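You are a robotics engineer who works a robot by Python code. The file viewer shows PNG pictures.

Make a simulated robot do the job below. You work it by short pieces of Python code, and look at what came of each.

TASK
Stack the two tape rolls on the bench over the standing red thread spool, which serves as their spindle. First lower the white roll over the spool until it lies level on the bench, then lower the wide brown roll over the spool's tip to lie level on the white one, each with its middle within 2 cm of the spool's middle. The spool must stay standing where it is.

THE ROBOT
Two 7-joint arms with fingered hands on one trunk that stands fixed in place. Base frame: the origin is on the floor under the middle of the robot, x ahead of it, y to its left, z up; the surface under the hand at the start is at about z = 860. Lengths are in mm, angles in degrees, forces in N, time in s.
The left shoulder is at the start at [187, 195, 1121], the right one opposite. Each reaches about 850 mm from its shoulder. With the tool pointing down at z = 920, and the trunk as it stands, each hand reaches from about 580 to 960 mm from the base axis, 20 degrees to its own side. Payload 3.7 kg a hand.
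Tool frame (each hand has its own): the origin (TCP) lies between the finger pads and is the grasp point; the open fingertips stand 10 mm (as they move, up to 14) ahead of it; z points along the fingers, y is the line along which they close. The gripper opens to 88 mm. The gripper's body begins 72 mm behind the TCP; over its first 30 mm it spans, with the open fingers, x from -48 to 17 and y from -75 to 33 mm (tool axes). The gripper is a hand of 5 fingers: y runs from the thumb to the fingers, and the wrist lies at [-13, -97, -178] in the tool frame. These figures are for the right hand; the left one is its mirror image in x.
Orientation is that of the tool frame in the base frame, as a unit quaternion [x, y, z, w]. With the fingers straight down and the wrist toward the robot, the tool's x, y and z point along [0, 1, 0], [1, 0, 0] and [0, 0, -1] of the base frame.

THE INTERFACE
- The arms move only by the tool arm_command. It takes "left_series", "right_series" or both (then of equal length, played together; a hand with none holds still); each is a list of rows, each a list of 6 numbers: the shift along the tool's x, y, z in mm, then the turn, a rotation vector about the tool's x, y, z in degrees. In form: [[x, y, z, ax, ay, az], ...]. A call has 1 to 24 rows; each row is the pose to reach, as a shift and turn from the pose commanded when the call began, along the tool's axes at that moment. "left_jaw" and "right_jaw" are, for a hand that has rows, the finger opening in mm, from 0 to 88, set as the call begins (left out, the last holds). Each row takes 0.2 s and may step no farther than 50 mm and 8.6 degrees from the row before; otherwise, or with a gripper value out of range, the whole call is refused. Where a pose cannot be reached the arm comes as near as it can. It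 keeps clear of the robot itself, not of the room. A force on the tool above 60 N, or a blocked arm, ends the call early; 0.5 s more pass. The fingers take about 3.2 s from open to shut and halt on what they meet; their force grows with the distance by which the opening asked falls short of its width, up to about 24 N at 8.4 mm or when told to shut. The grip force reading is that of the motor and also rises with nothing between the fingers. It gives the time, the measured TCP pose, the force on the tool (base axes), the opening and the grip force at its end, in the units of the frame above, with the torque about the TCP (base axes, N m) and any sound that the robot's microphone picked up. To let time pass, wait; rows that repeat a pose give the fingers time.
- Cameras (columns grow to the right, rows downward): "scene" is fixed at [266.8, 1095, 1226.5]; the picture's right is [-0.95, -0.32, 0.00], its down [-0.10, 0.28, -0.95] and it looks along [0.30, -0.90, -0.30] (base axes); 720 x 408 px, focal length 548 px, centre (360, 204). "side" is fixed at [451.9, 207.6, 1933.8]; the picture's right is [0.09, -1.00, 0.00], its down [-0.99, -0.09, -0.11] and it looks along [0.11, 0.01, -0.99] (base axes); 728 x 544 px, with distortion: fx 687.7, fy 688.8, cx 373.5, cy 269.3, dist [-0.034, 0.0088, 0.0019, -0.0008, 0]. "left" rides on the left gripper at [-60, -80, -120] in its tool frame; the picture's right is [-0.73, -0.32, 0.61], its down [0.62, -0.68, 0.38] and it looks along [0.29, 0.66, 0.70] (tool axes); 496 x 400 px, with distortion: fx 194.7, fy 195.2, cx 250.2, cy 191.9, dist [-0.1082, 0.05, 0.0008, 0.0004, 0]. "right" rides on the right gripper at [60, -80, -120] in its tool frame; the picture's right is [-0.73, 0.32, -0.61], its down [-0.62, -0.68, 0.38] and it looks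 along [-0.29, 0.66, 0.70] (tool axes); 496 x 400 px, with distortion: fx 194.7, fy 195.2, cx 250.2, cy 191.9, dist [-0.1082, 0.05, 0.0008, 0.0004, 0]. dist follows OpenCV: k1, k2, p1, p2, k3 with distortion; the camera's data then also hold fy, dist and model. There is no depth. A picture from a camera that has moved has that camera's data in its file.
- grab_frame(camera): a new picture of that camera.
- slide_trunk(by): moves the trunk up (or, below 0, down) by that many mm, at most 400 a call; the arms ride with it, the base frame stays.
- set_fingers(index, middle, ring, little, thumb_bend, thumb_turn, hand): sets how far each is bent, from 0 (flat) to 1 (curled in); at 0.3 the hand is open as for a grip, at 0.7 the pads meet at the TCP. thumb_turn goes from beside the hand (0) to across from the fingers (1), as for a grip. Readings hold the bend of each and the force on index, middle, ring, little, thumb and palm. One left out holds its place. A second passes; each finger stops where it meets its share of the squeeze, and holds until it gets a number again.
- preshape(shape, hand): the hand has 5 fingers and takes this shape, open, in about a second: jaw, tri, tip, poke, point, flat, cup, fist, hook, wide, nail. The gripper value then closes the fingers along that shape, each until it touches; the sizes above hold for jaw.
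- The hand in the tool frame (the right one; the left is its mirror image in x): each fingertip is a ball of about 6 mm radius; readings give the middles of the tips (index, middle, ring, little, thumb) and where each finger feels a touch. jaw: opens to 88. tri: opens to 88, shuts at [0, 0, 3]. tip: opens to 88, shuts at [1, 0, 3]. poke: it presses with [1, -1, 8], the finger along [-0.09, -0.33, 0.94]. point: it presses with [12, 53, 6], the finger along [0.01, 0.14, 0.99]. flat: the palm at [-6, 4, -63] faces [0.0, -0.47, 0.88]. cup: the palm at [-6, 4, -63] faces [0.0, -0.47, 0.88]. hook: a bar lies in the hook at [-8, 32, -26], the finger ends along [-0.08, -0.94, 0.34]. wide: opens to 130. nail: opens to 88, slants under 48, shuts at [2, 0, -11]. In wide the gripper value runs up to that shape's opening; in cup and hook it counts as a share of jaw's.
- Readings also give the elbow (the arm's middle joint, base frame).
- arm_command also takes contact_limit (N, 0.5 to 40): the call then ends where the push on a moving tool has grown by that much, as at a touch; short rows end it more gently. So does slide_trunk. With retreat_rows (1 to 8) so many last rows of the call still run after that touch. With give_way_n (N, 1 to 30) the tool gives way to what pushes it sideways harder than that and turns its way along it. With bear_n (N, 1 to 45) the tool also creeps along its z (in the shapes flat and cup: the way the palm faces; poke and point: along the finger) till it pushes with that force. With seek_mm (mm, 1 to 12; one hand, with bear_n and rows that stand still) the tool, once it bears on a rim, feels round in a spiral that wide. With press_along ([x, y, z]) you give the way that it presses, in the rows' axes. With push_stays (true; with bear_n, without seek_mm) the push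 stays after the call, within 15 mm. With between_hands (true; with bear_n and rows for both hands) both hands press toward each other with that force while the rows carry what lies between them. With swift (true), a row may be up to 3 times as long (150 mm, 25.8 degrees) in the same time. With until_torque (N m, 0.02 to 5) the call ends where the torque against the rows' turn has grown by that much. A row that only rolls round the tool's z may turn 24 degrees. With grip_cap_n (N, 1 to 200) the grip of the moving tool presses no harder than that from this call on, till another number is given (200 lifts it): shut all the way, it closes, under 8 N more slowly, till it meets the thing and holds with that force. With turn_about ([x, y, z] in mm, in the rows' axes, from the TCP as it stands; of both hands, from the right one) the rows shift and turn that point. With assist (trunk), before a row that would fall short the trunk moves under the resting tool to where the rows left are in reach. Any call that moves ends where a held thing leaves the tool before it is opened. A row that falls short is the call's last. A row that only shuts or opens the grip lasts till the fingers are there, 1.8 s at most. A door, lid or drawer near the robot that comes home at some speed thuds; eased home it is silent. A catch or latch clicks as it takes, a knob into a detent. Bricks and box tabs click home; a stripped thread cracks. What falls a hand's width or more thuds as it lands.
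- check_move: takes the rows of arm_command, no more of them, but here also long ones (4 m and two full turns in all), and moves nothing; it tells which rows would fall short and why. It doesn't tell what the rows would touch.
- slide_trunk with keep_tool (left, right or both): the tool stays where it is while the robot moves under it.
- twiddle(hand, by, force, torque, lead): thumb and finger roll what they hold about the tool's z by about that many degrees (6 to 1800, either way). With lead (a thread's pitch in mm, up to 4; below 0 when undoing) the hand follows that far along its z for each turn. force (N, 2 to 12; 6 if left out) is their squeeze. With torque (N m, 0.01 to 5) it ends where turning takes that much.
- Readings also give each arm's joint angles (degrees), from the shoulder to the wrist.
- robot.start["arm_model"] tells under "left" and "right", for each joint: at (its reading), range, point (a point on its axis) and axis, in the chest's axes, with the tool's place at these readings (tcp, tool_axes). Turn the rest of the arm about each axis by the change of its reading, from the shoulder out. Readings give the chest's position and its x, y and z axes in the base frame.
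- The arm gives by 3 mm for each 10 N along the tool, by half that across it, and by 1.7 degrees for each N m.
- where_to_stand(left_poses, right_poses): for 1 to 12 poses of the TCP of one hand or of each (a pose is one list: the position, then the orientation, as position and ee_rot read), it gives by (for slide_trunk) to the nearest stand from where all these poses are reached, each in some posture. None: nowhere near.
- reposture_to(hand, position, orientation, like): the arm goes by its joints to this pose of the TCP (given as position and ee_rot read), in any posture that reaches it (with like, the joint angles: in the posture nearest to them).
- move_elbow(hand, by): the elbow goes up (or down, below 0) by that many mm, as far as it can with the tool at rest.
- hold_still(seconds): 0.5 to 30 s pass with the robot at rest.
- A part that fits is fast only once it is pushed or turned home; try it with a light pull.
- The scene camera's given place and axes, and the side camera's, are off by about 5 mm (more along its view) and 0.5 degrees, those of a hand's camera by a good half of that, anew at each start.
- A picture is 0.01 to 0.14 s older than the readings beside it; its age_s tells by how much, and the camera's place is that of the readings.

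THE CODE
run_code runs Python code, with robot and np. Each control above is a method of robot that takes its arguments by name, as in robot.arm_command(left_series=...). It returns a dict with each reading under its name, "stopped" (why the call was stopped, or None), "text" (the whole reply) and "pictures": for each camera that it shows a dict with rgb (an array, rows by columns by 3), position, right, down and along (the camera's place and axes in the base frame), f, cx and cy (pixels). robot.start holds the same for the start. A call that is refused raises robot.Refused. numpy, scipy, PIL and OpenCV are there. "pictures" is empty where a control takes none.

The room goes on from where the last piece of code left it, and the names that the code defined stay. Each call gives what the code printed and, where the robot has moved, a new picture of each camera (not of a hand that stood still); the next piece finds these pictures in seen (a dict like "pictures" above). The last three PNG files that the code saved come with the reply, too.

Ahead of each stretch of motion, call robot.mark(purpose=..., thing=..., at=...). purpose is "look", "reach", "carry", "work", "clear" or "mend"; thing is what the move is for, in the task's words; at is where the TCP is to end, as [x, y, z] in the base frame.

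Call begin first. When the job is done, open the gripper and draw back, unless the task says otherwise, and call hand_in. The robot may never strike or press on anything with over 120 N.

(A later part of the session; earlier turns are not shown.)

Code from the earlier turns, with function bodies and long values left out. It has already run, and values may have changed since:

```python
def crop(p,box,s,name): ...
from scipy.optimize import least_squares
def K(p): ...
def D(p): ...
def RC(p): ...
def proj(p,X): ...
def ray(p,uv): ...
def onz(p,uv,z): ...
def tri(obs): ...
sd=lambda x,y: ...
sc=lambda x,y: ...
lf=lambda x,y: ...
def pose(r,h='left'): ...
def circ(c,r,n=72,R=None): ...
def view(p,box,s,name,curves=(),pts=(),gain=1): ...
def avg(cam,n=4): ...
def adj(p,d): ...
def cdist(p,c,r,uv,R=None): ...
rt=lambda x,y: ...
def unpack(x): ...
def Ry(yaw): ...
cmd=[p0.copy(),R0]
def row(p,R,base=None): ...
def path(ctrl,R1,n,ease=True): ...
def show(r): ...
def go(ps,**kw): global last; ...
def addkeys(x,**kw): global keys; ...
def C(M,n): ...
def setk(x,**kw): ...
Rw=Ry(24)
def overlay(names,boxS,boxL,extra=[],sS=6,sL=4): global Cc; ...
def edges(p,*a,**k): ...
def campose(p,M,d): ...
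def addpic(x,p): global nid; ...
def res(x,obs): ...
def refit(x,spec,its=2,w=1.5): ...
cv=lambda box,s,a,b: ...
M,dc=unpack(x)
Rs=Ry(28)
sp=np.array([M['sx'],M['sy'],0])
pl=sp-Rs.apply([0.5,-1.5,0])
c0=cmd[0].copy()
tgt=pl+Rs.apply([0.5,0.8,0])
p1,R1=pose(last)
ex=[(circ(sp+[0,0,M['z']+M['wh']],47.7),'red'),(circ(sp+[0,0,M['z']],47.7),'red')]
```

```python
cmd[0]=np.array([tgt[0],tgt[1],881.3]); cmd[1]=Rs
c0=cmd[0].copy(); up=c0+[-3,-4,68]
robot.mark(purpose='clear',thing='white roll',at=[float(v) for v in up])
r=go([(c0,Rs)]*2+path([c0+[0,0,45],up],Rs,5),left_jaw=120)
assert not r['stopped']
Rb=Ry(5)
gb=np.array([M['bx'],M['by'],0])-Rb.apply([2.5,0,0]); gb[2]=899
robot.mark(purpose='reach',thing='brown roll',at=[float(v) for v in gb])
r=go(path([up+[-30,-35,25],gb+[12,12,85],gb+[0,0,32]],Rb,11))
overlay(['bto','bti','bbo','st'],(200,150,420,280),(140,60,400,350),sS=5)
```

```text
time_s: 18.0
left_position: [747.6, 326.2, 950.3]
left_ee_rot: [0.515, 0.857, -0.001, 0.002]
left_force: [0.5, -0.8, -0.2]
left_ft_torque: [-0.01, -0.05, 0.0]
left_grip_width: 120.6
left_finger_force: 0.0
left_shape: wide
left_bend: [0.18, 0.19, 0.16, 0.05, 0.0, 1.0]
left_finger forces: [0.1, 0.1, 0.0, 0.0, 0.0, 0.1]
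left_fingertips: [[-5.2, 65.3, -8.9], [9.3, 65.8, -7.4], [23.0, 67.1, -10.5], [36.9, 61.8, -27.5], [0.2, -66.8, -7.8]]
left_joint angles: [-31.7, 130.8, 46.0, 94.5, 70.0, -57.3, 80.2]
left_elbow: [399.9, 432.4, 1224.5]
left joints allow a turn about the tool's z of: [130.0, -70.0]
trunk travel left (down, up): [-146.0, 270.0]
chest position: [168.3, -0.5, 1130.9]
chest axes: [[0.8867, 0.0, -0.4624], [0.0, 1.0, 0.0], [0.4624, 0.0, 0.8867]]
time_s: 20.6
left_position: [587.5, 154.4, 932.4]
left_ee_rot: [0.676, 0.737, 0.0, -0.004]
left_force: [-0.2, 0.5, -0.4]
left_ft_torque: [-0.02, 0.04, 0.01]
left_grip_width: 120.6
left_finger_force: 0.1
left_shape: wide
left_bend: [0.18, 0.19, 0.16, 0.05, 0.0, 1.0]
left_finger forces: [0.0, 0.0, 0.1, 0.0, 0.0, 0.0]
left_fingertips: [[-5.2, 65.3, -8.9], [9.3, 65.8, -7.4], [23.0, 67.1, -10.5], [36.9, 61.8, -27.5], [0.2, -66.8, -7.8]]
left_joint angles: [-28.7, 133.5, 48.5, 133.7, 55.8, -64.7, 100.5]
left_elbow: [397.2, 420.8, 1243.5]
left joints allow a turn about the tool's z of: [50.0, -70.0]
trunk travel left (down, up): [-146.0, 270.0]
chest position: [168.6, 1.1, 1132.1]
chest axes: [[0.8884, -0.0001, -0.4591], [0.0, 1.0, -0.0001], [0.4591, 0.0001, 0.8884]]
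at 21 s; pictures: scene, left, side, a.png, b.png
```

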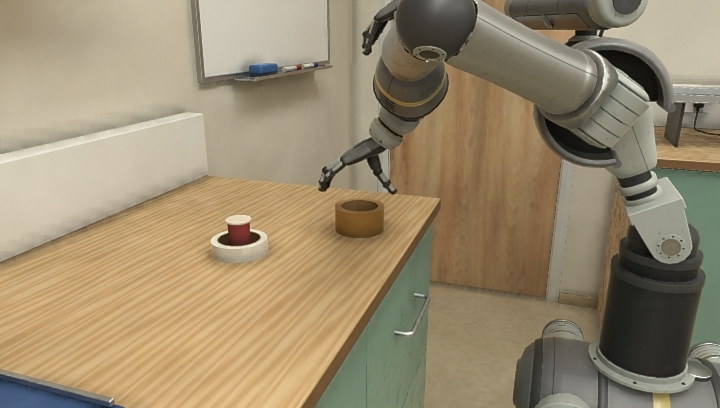

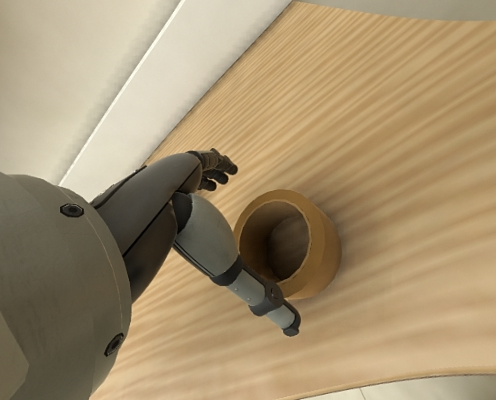

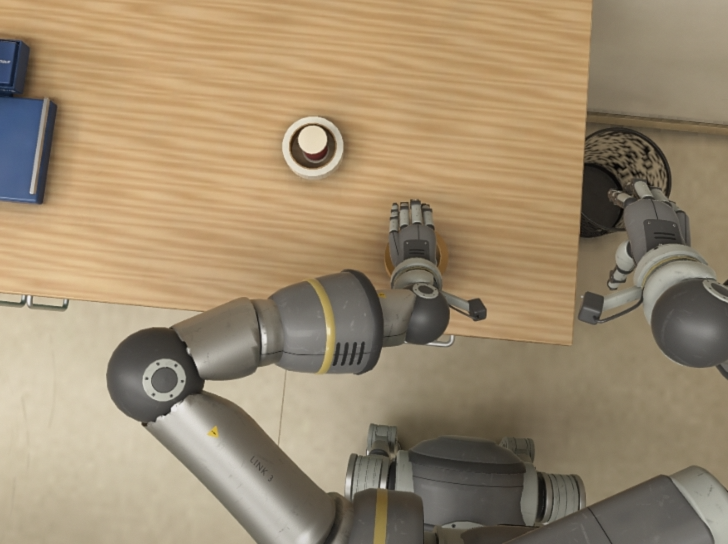

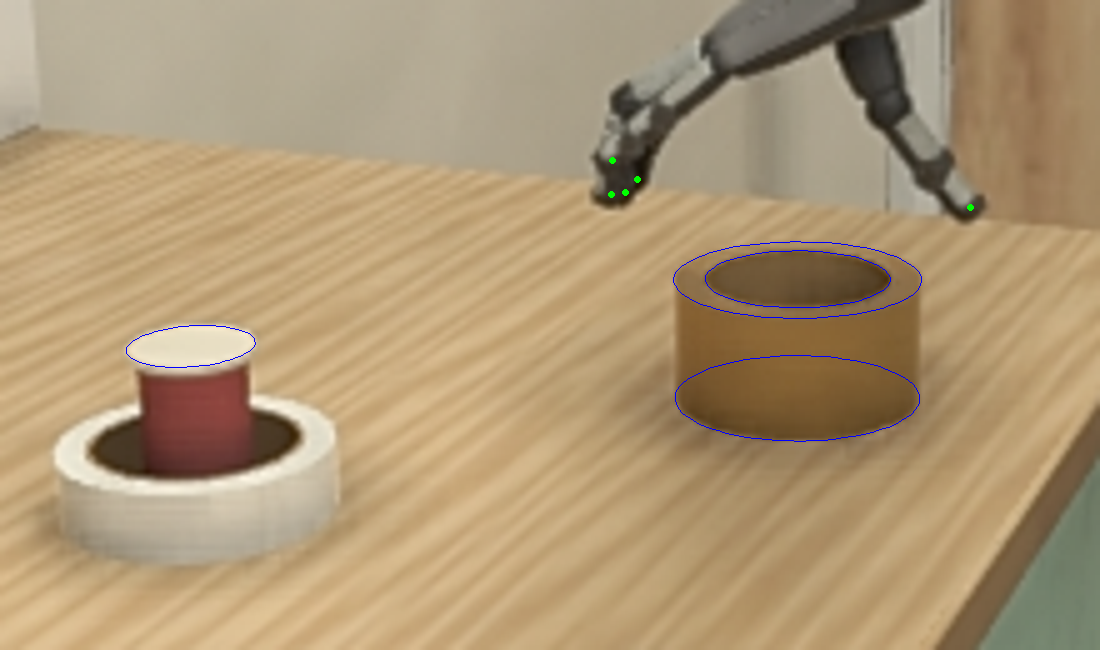

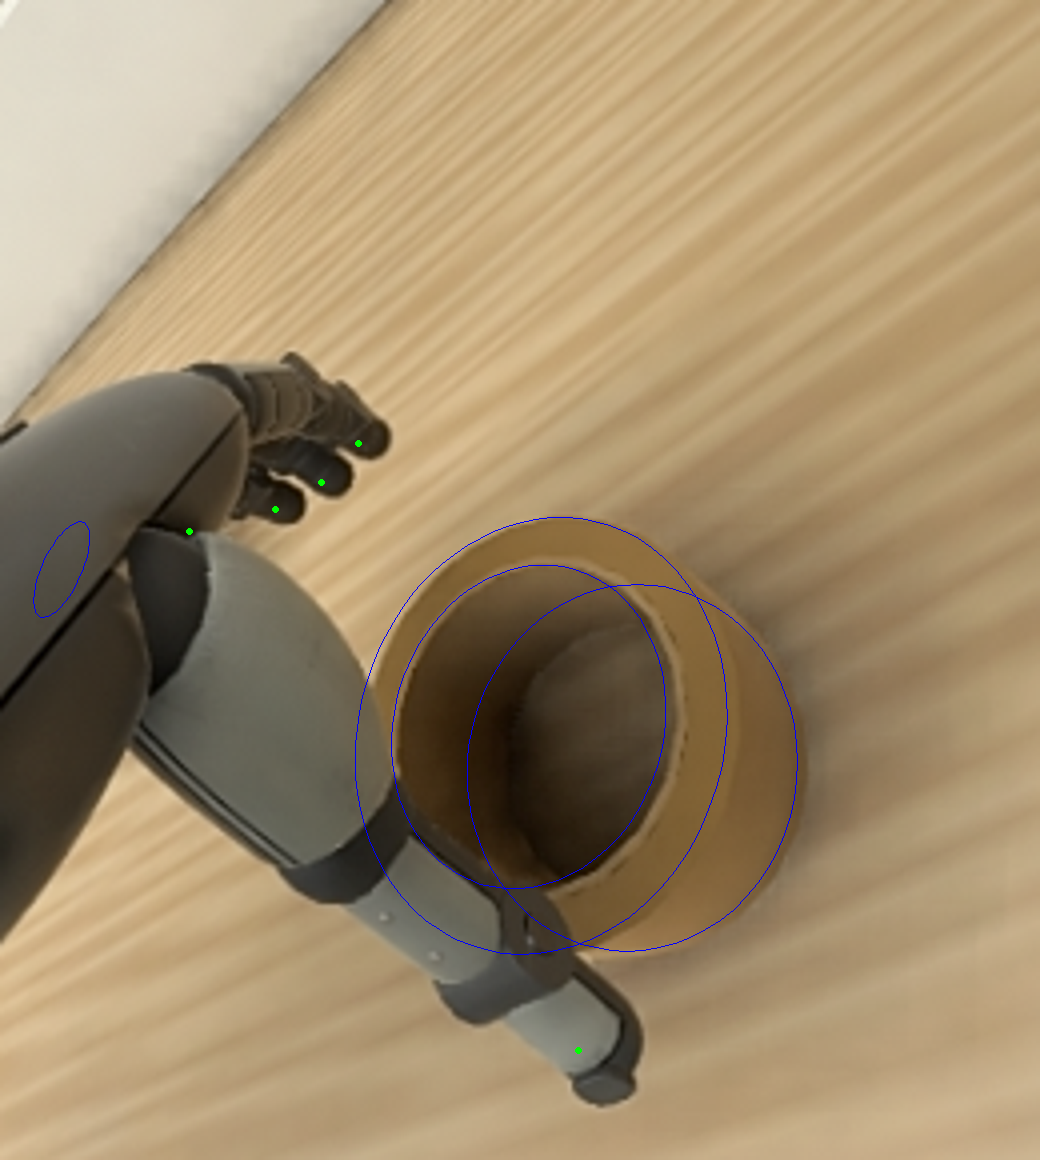

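```python
def fitring(pics,c0,items,free=(0,1),w=2.5):
    c=np.array(c0,float)
    for it in range(3):
        ob=[]
        for cam,dz,rad,part in items:
            q=adj(pics[cam],dc[cam]); ob.append((q,dz,rad,edges(q,c+[0,0,dz],rad,part,w if it==0 else 1.5)))
        def f(v):
            cc=c.copy(); cc[list(free)]=v
            return np.concatenate([cdist(q,cc+[0,0,dz],rad,e) for q,dz,rad,e in ob if len(e)])
        s=least_squares(f,c[list(free)],loss='soft_l1',f_scale=.3); c[list(free)]=s.x
    return c,np.median(np.abs(s.fun))
wc,e=fitring(Cc,[749,331,M['z']+M['wh']],[('side',0,M['wR'],'far'),('side',0,M['wr'],'all'),('scene',0,M['wR'],'all'),('scene',0,M['wr'],'all')]); print('white',wc,e,wc[:2]-sp[:2])
s2,e=fitring(Cc,sp+[0,0,M['z']+M['sh']],[('side',0,M['sR'],'far'),('side',-2.5,M['sR'],'near'),('scene',0,M['sR'],'far')]); print('spool',s2,e)
gb2=gb+[0,-0.5,0.5]
r=go(path([gb2],Rb,5))
assert not r['stopped']
r=go([(gb2,Rb)]*4,left_jaw=82,grip_cap_n=18)
overlay(['bto','bti','bbo','st'],(200,150,420,280),(140,60,400,350),sS=5)
```

```text
white [747.76 331.94 884.83] 0.2932934566042236 [-0.52  2.46]
spool [748.5  329.42 919.32] 0.10502839784234985
time_s: 22.0
left_position: [587.2, 153.2, 899.2]
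left_ee_rot: [0.676, 0.737, 0.0, -0.003]
left_force: [-0.2, 0.0, 0.3]
left_ft_torque: [-0.03, 0.01, 0.01]
left_grip_width: 120.6
left_finger_force: 0.1
left_shape: wide
left_bend: [0.18, 0.19, 0.16, 0.05, 0.0, 1.0]
left_finger forces: [0.1, 0.0, 0.0, 0.1, 0.1, 0.0]
left_fingertips: [[-5.2, 65.3, -8.9], [9.3, 65.8, -7.4], [23.0, 67.1, -10.5], [36.9, 61.8, -27.5], [0.2, -66.8, -7.8]]
left_joint angles: [-33.4, 134.5, 46.9, 133.1, 49.6, -64.2, 104.3]
left_elbow: [413.7, 417.8, 1224.6]
left joints allow a turn about the tool's z of: [50.0, -70.0]
trunk travel left (down, up): [-146.0, 270.0]
chest position: [168.5, 1.0, 1132.2]
chest axes: [[0.8884, 0.0, -0.459], [0.0, 1.0, 0.0], [0.459, 0.0, 0.8884]]
time_s: 23.8
left_position: [587.1, 153.6, 902.2]
left_ee_rot: [0.676, 0.737, -0.001, -0.004]
left_force: [-1.0, 0.5, 5.1]
left_mean force: [-0.59, 0.23, 2.48]
left_ft_torque: [-0.07, 0.06, 0.01]
left_grip_width: 88.8
left_finger_force: 4.9
left_shape: wide
left_bend: [0.29, 0.3, 0.33, 0.35, 0.2, 0.97]
left_finger forces: [5.9, 0.2, 0.0, 0.0, 7.8, 0.1]
left_fingertips: [[-5.1, 50.0, 1.5], [8.6, 49.2, 3.2], [22.6, 47.0, -0.2], [35.9, 43.4, -13.8], [1.0, -56.7, -0.5]]
left_touch: [[-4.6, 43.2, -6.0], -, -, -, [0.0, -50.9, -5.0]]
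left_joint angles: [-33.1, 134.4, 46.9, 133.2, 50.0, -64.1, 104.0]
left_elbow: [411.8, 416.9, 1229.7]
left joints allow a turn about the tool's z of: [50.0, -70.0]
trunk travel left (down, up): [-146.0, 270.0]
chest position: [167.5, 0.4, 1131.6]
chest axes: [[0.8886, 0.0, -0.4586], [0.0, 1.0, 0.0001], [0.4586, -0.0001, 0.8886]]
at 24 s; pictures: scene, left, side, a.png, b.png
```

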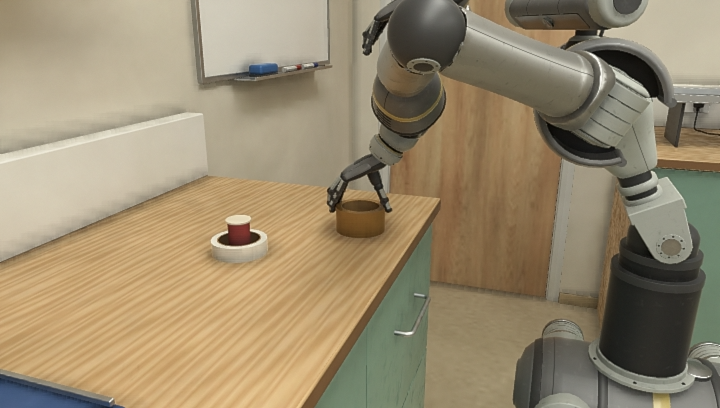

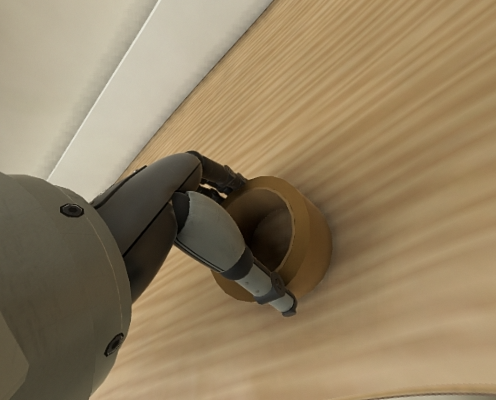

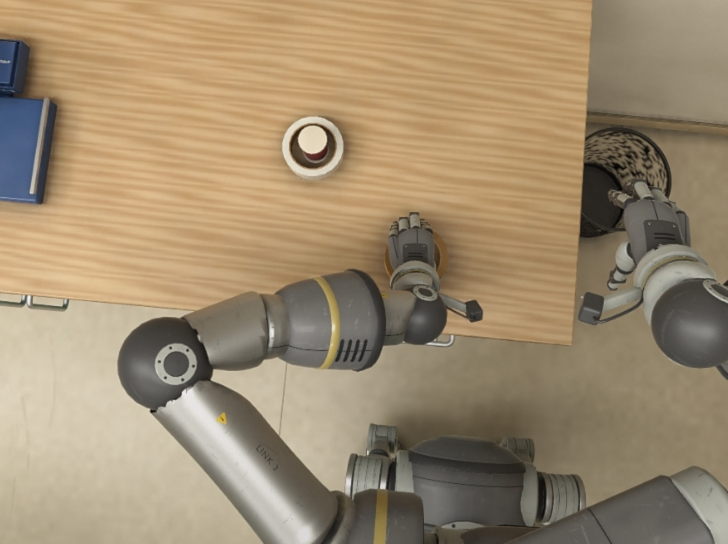

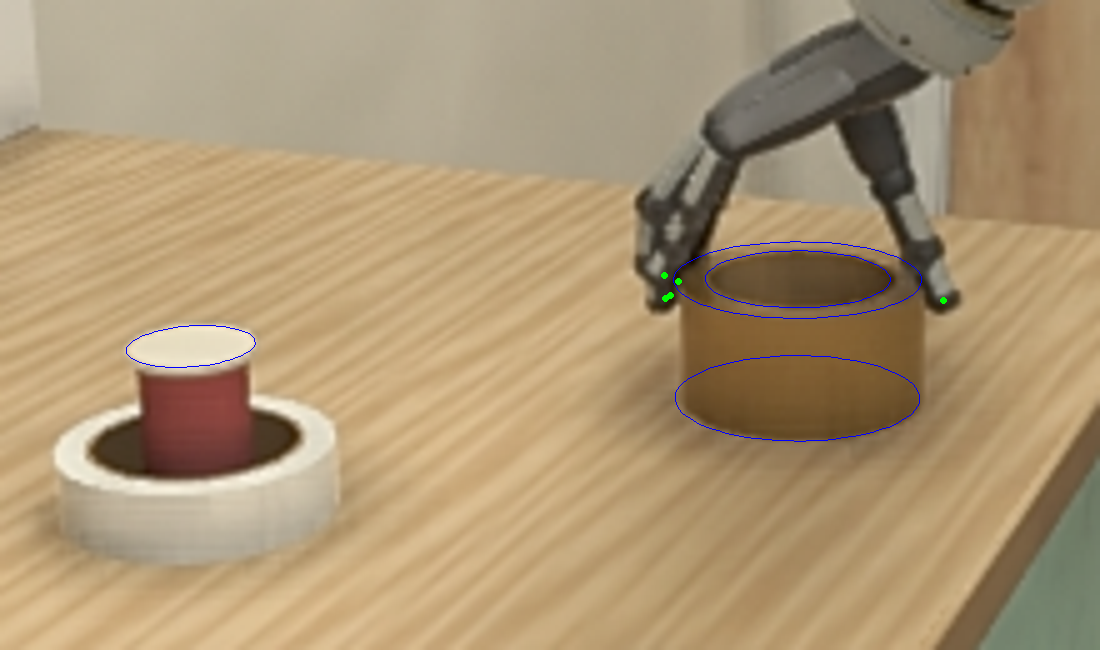

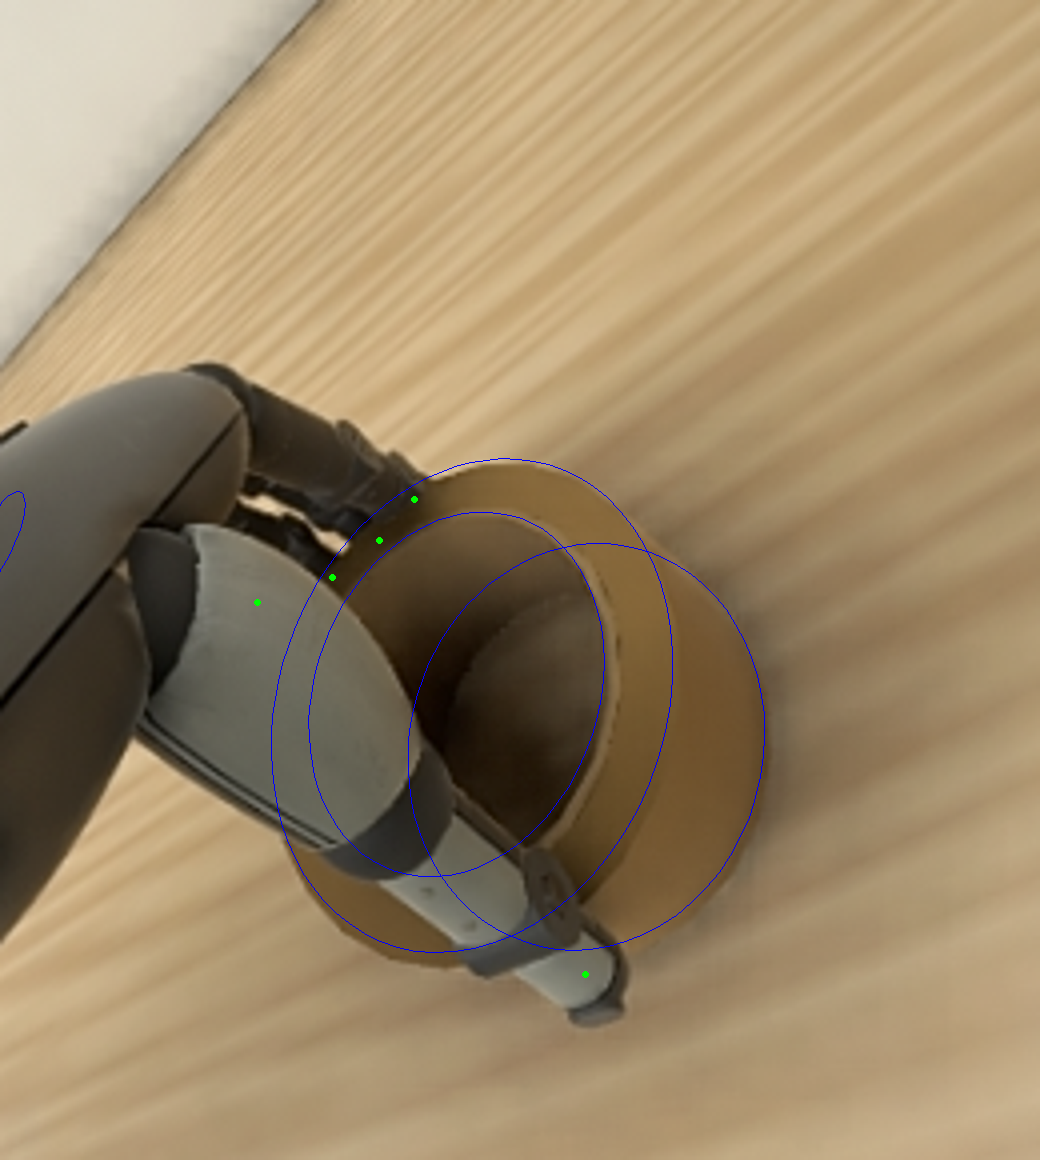

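```python
r=go([(gb2,Rb)]*2,left_jaw=78,grip_cap_n=18)
overlay(['bto','bti','bbo','st'],(300,140,420,260),(140,60,400,350),sS=8)
```

```text
time_s: 24.5
left_position: [587.3, 153.6, 902.2]
left_ee_rot: [0.677, 0.736, -0.001, -0.001]
left_force: [-0.9, 1.3, 4.3]
left_mean force: [-1.17, 0.54, 4.76]
left_ft_torque: [0.0, 0.07, -0.1]
left_grip_width: 88.0
left_finger_force: 5.3
left_shape: wide
left_bend: [0.29, 0.3, 0.33, 0.35, 0.23, 0.97]
left_finger forces: [6.7, 0.0, 0.1, 0.0, 7.4, 0.0]
left_fingertips: [[-5.1, 50.0, 1.5], [8.6, 49.2, 3.2], [22.6, 47.0, -0.2], [35.9, 43.4, -13.8], [0.9, -57.1, -2.6]]
left_touch: [[-5.2, 42.4, -6.0], -, -, -, [-0.3, -51.1, -4.7]]
left_joint angles: [-33.1, 134.4, 46.9, 133.2, 49.9, -64.1, 104.0]
left_elbow: [411.8, 416.9, 1229.7]
left joints allow a turn about the tool's z of: [50.0, -70.0]
trunk travel left (down, up): [-146.0, 270.0]
chest position: [167.6, 0.5, 1131.6]
chest axes: [[0.8886, 0.0, -0.4587], [0.0, 1.0, 0.0], [0.4587, 0.0, 0.8886]]
at 25 s; pictures: scene, side, a.png, b.png
```

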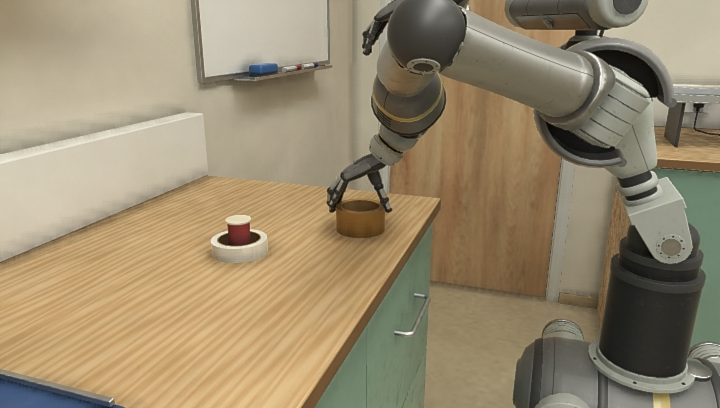

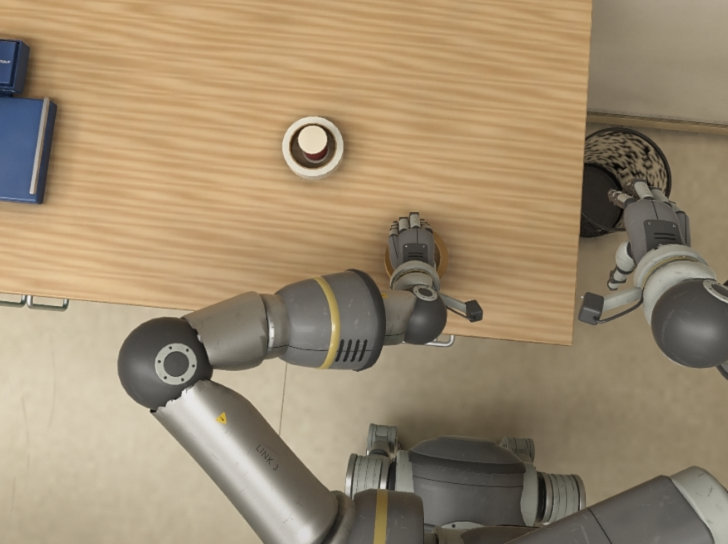

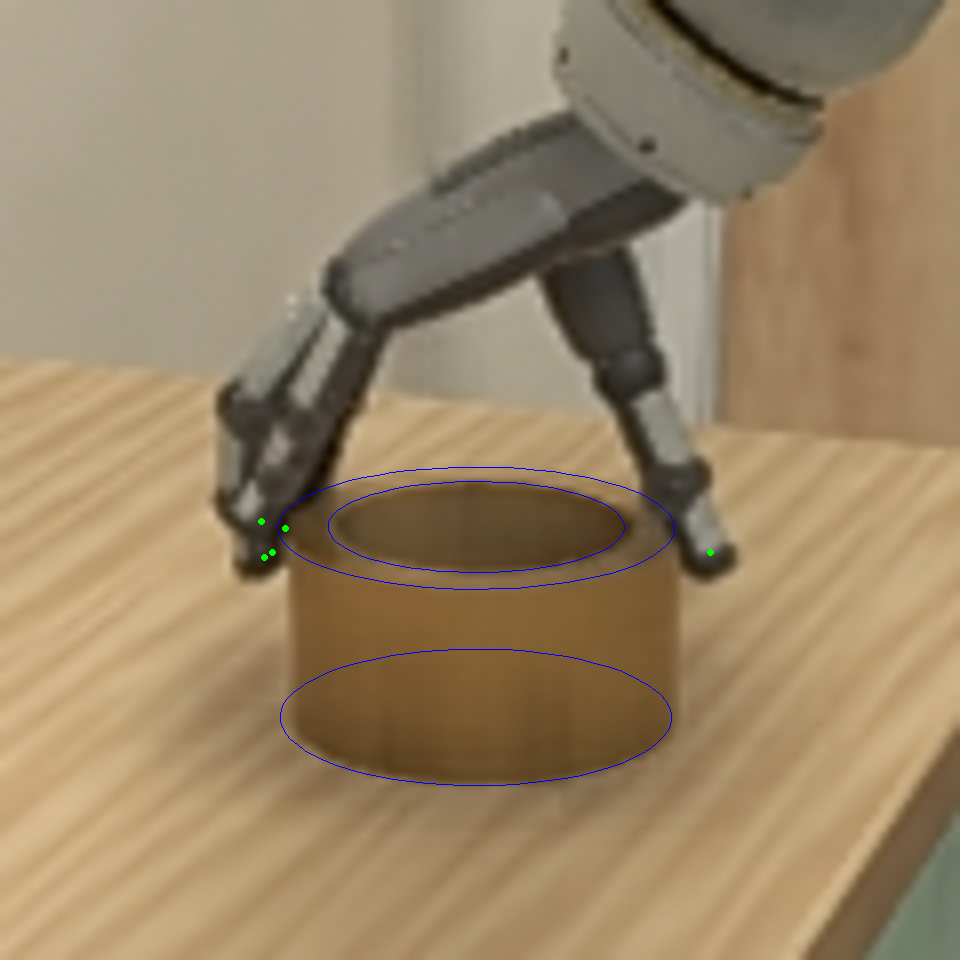

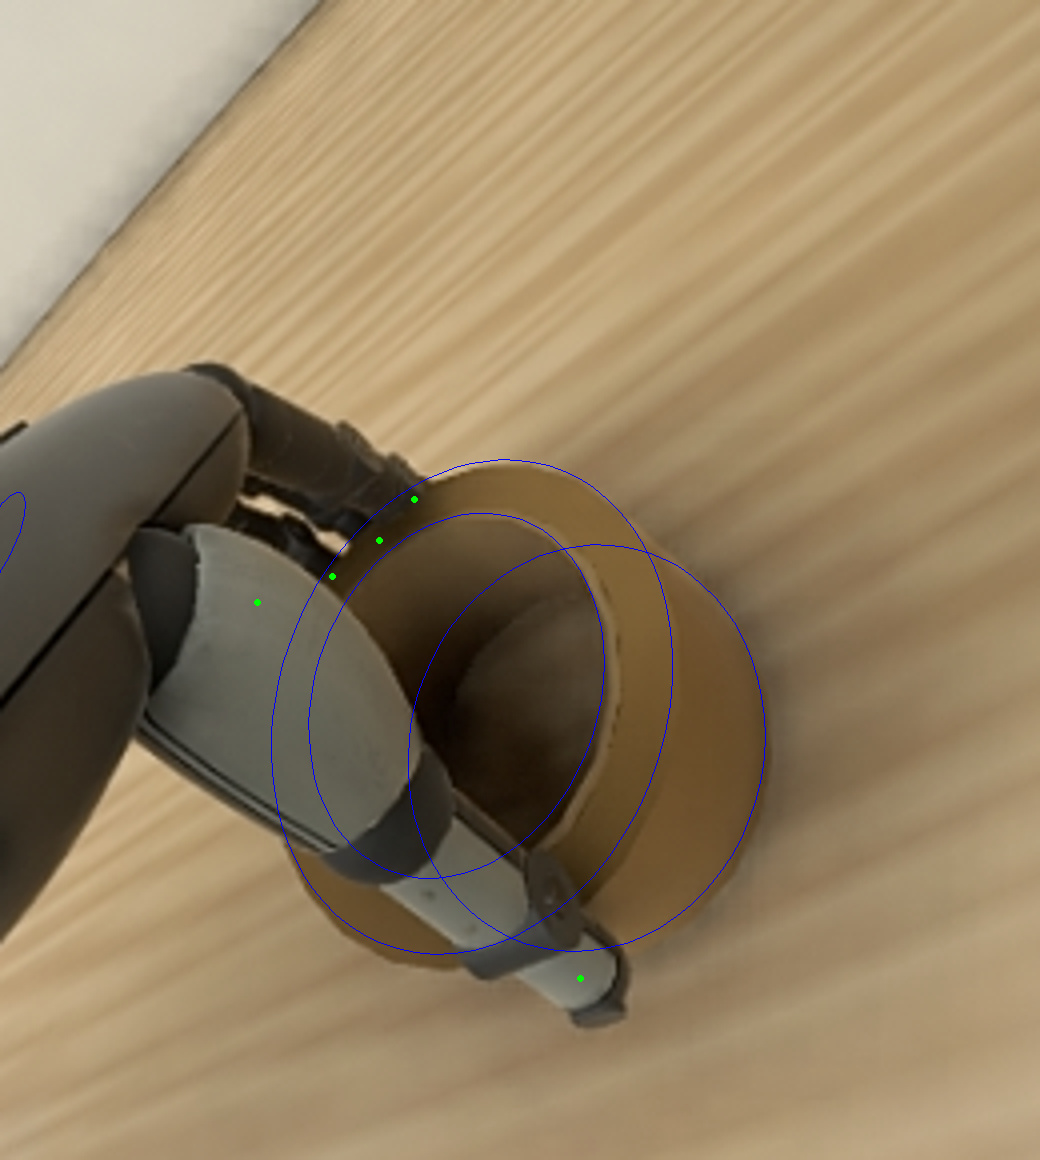

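```python
r=robot.set_fingers(index=0.37,middle=0.39,ring=0.41,thumb_bend=0.38,hand='left'); last=r; show(r)
overlay(['bto','bti','bbo','st'],(300,140,420,260),(140,60,400,350),sS=8)
```

```text
time_s: 25.4
left_position: [587.1, 153.5, 902.0]
left_ee_rot: [0.677, 0.736, -0.001, -0.002]
left_force: [-0.2, 0.7, 3.5]
left_mean force: [-0.3, 1.06, 4.43]
left_ft_torque: [0.0, 0.1, -0.04]
left_grip_width: 94.7
left_finger_force: 11.1
left_shape: fingers
left_bend: [0.27, 0.32, 0.35, 0.34, 0.34, 0.96]
left_finger forces: [0.1, 6.3, 4.4, 0.0, 11.6, 0.0]
left_fingertips: [[-6.2, 53.5, -0.5], [10.1, 47.6, 2.9], [24.0, 44.0, 0.6], [36.1, 45.0, -14.0], [-1.9, -55.9, -1.2]]
left_touch: [-, [9.9, 45.8, 2.8], [22.9, 40.6, -0.4], -, [-1.8, -49.8, -4.3]]
left_joint angles: [-33.1, 134.4, 46.9, 133.2, 50.1, -64.0, 103.9]
left_elbow: [411.8, 416.9, 1229.7]
trunk travel left (down, up): [-146.0, 270.0]
chest position: [167.7, 0.4, 1131.6]
chest axes: [[0.8885, 0.0, -0.4588], [0.0, 1.0, 0.0001], [0.4588, -0.0001, 0.8885]]
at 25 s; pictures: scene, left, side, a.png, b.png
```

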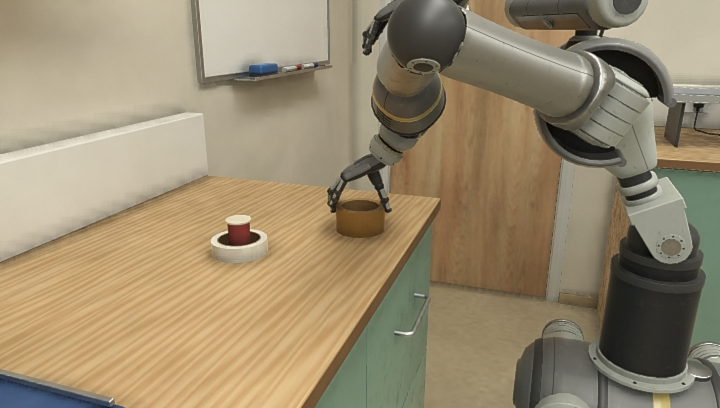

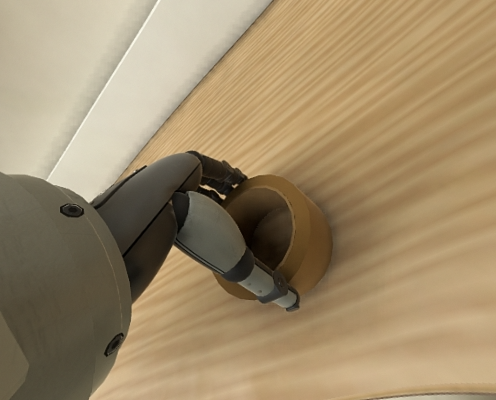

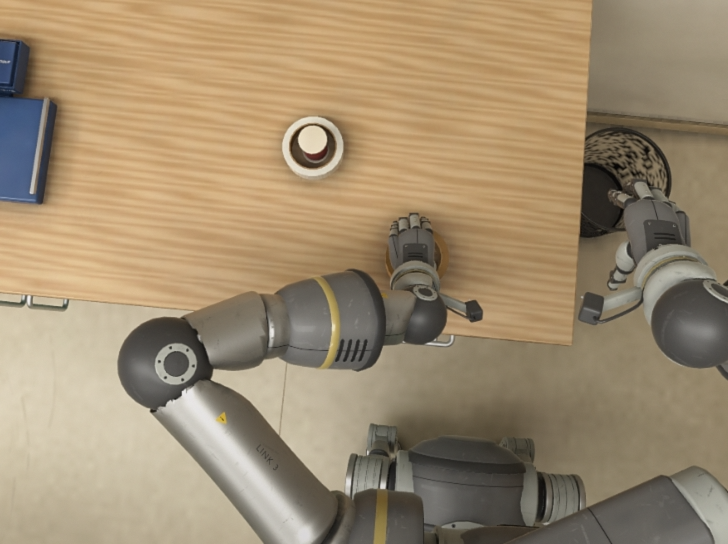

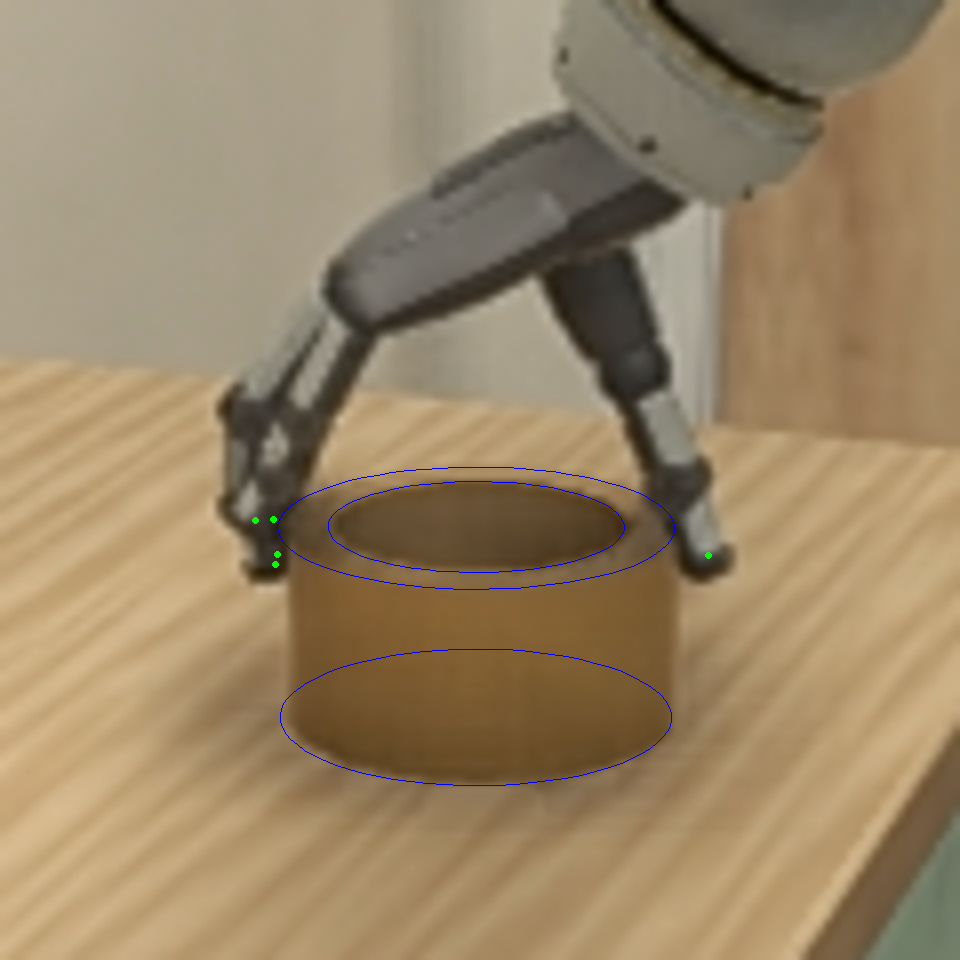

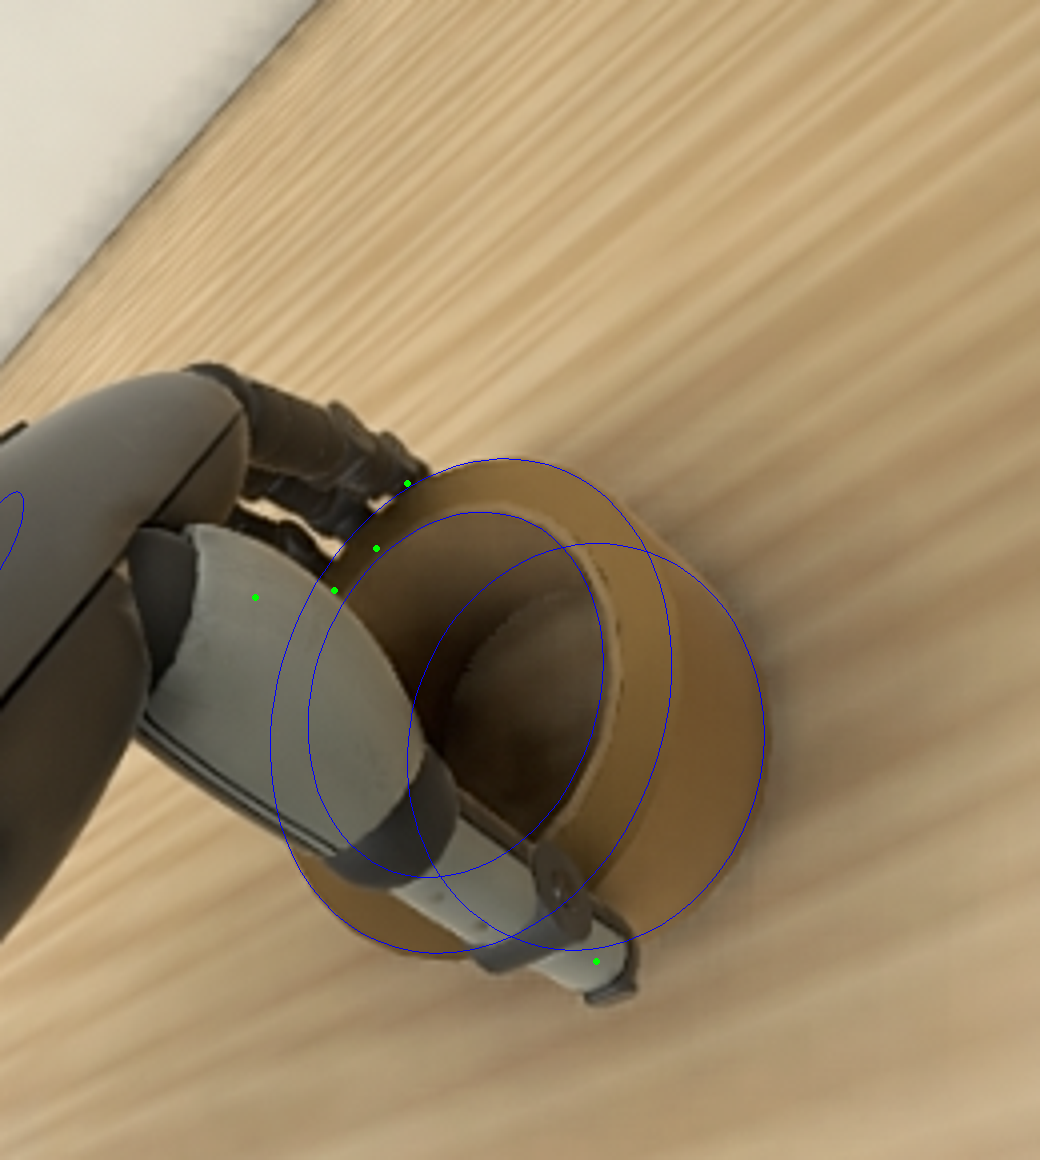

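```python
r=robot.set_fingers(index=0.37,hand='left'); last=r; show(r)
```

```text
time_s: 26.3
left_position: [587.8, 154.0, 901.9]
left_ee_rot: [0.676, 0.737, -0.002, -0.004]
left_force: [1.4, 0.4, 4.0]
left_mean force: [0.22, 0.17, 4.34]
left_ft_torque: [0.0, 0.16, -0.01]
left_grip_width: 88.5
left_finger_force: 14.2
left_shape: fingers
left_bend: [0.33, 0.32, 0.36, 0.34, 0.34, 0.96]
left_finger forces: [5.3, 5.8, 4.0, 0.0, 13.7, 0.1]
left_fingertips: [[-5.3, 46.6, 2.4], [10.1, 47.6, 2.9], [24.0, 44.0, 0.6], [36.1, 45.0, -14.0], [-1.9, -55.9, -1.2]]
left_touch: [[-4.5, 42.9, -4.1], [10.2, 43.9, 2.6], [23.1, 40.4, -0.1], -, [-2.6, -51.4, -4.8]]
left_joint angles: [-33.1, 134.5, 47.0, 133.1, 50.2, -64.1, 104.0]
left_elbow: [411.8, 418.4, 1225.7]
trunk travel left (down, up): [-146.0, 270.0]
chest position: [167.9, 0.4, 1131.6]
chest axes: [[0.8885, 0.0, -0.4589], [0.0, 1.0, 0.0001], [0.4589, 0.0, 0.8885]]
at 26 s; pictures: scene, left, side
```

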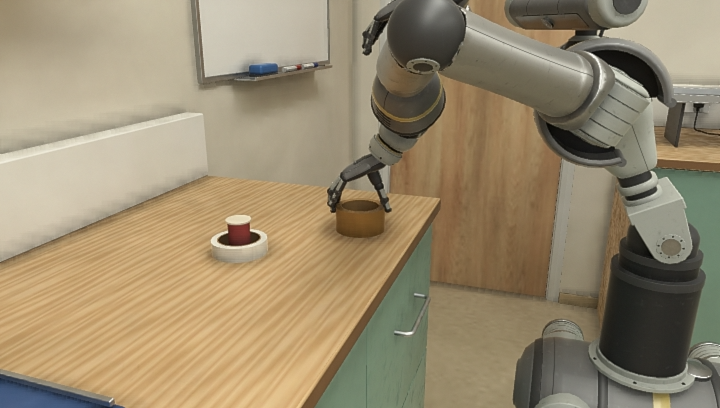

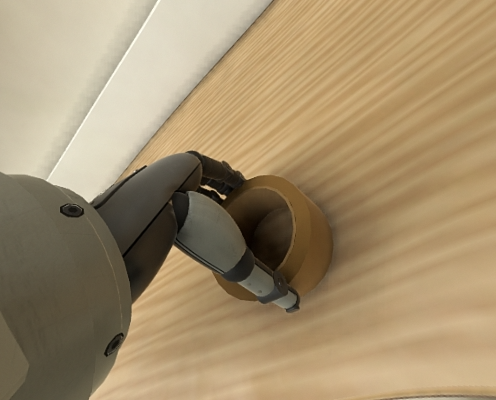

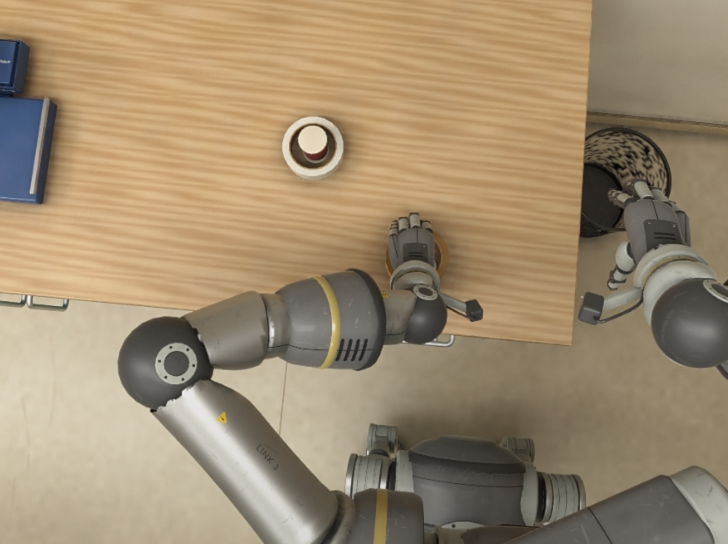

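```python
Rs2=Ry(20)
mid=np.array([wc[0]*.7+sp[0]*.3,wc[1]*.7+sp[1]*.3,0])
pl2=mid-Rs2.apply([1.5,-3,0]); pl2[2]=928
c0=cmd[0].copy(); l1=c0+[0,0,16]
print(robot.check_move(left_series=[row(p,R) for p,R in path([c0+[0,0,115],pl2+[-20,-20,95],pl2+[0,0,52]],Rs2,16)])['text'])
robot.mark(purpose='carry',thing='brown roll',at=[float(v) for v in pl2])
r=go(path([l1],Rb,3))
ff=r['left_finger forces']
if not r['stopped'] and ff[4]>9 and ff[0]>1 and ff[1]>1:
    r=go(path([c0+[0,0,115],pl2+[-20,-20,95],pl2+[0,0,52]],Rs2,16))
p1,R1=pose(last)
ex=[(circ(p1+R1.apply([1.5,-3,-5]),47.6),'red'),(circ(p1+R1.apply([1.5,-3,43.2]),47.6),'red')]
u=proj(adj(Cc['scene'],dc['scene']),p1)[0].astype(int)
overlay(['st'],(u[0]-80,u[1]-60,u[0]+80,u[1]+90),(140,80,380,350),ex)
```

```text
every row is in reach
left fingertips at the last pose, as now bent (base frame): [[798.0, 342.0, 978.0], [793.0, 357.0, 977.0], [785.0, 368.0, 980.0], [782.0, 380.0, 994.0], [700.0, 310.0, 981.0]]
time_s: 27.4
left_position: [586.8, 153.0, 916.0]
left_ee_rot: [0.676, 0.737, 0.0, -0.002]
left_force: [-0.7, -0.7, -1.5]
left_ft_torque: [-0.02, 0.01, -0.03]
left_grip_width: 88.4
left_finger_force: 13.1
left_shape: fingers
left_bend: [0.34, 0.32, 0.36, 0.34, 0.33, 0.96]
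left_finger forces: [4.9, 5.7, 3.8, 0.0, 12.8, 0.0]
left_fingertips: [[-5.3, 46.6, 2.4], [10.4, 46.7, 4.2], [23.9, 43.7, 0.1], [36.1, 45.0, -15.0], [-1.9, -55.9, -1.2]]
left_touch: [[-5.3, 41.4, -2.6], [10.1, 44.2, 4.2], [22.8, 39.8, 0.2], -, [-2.4, -50.9, -3.6]]
left_joint angles: [-30.8, 134.0, 47.5, 133.6, 52.7, -64.4, 102.6]
left_elbow: [403.8, 417.6, 1234.6]
left joints allow a turn about the tool's z of: [50.0, -70.0]
trunk travel left (down, up): [-146.0, 270.0]
chest position: [167.2, 0.4, 1131.8]
chest axes: [[0.8883, 0.0, -0.4593], [0.0, 1.0, 0.0], [0.4593, 0.0, 0.8883]]
time_s: 30.9
left_position: [751.6, 331.3, 979.5]
left_ee_rot: [0.574, 0.819, -0.001, -0.002]
left_force: [-0.4, 0.8, -1.4]
left_ft_torque: [0.01, -0.04, 0.01]
left_grip_width: 88.4
left_finger_force: 13.2
left_shape: fingers
left_bend: [0.34, 0.32, 0.36, 0.34, 0.33, 0.96]
left_finger forces: [4.8, 5.5, 3.9, 0.0, 12.7, 0.0]
left_fingertips: [[-5.3, 46.6, 2.4], [10.4, 46.7, 4.2], [23.9, 43.7, 0.1], [36.1, 45.0, -15.0], [-1.9, -55.9, -1.2]]
left_touch: [[-4.6, 41.9, -2.9], [10.2, 43.8, 4.6], [23.1, 39.9, 0.1], -, [-3.6, -50.7, -3.4]]
left_joint angles: [-29.1, 129.1, 47.0, 92.4, 75.6, -54.6, 66.3]
left_elbow: [385.7, 437.4, 1230.3]
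left joints allow a turn about the tool's z of: [120.0, -80.0]
trunk travel left (down, up): [-146.0, 270.0]
chest position: [167.6, 0.5, 1131.5]
chest axes: [[0.8878, 0.0, -0.4602], [0.0, 1.0, -0.0001], [0.4602, 0.0001, 0.8878]]
at 31 s; pictures: scene, left, side, a.png, b.png
```

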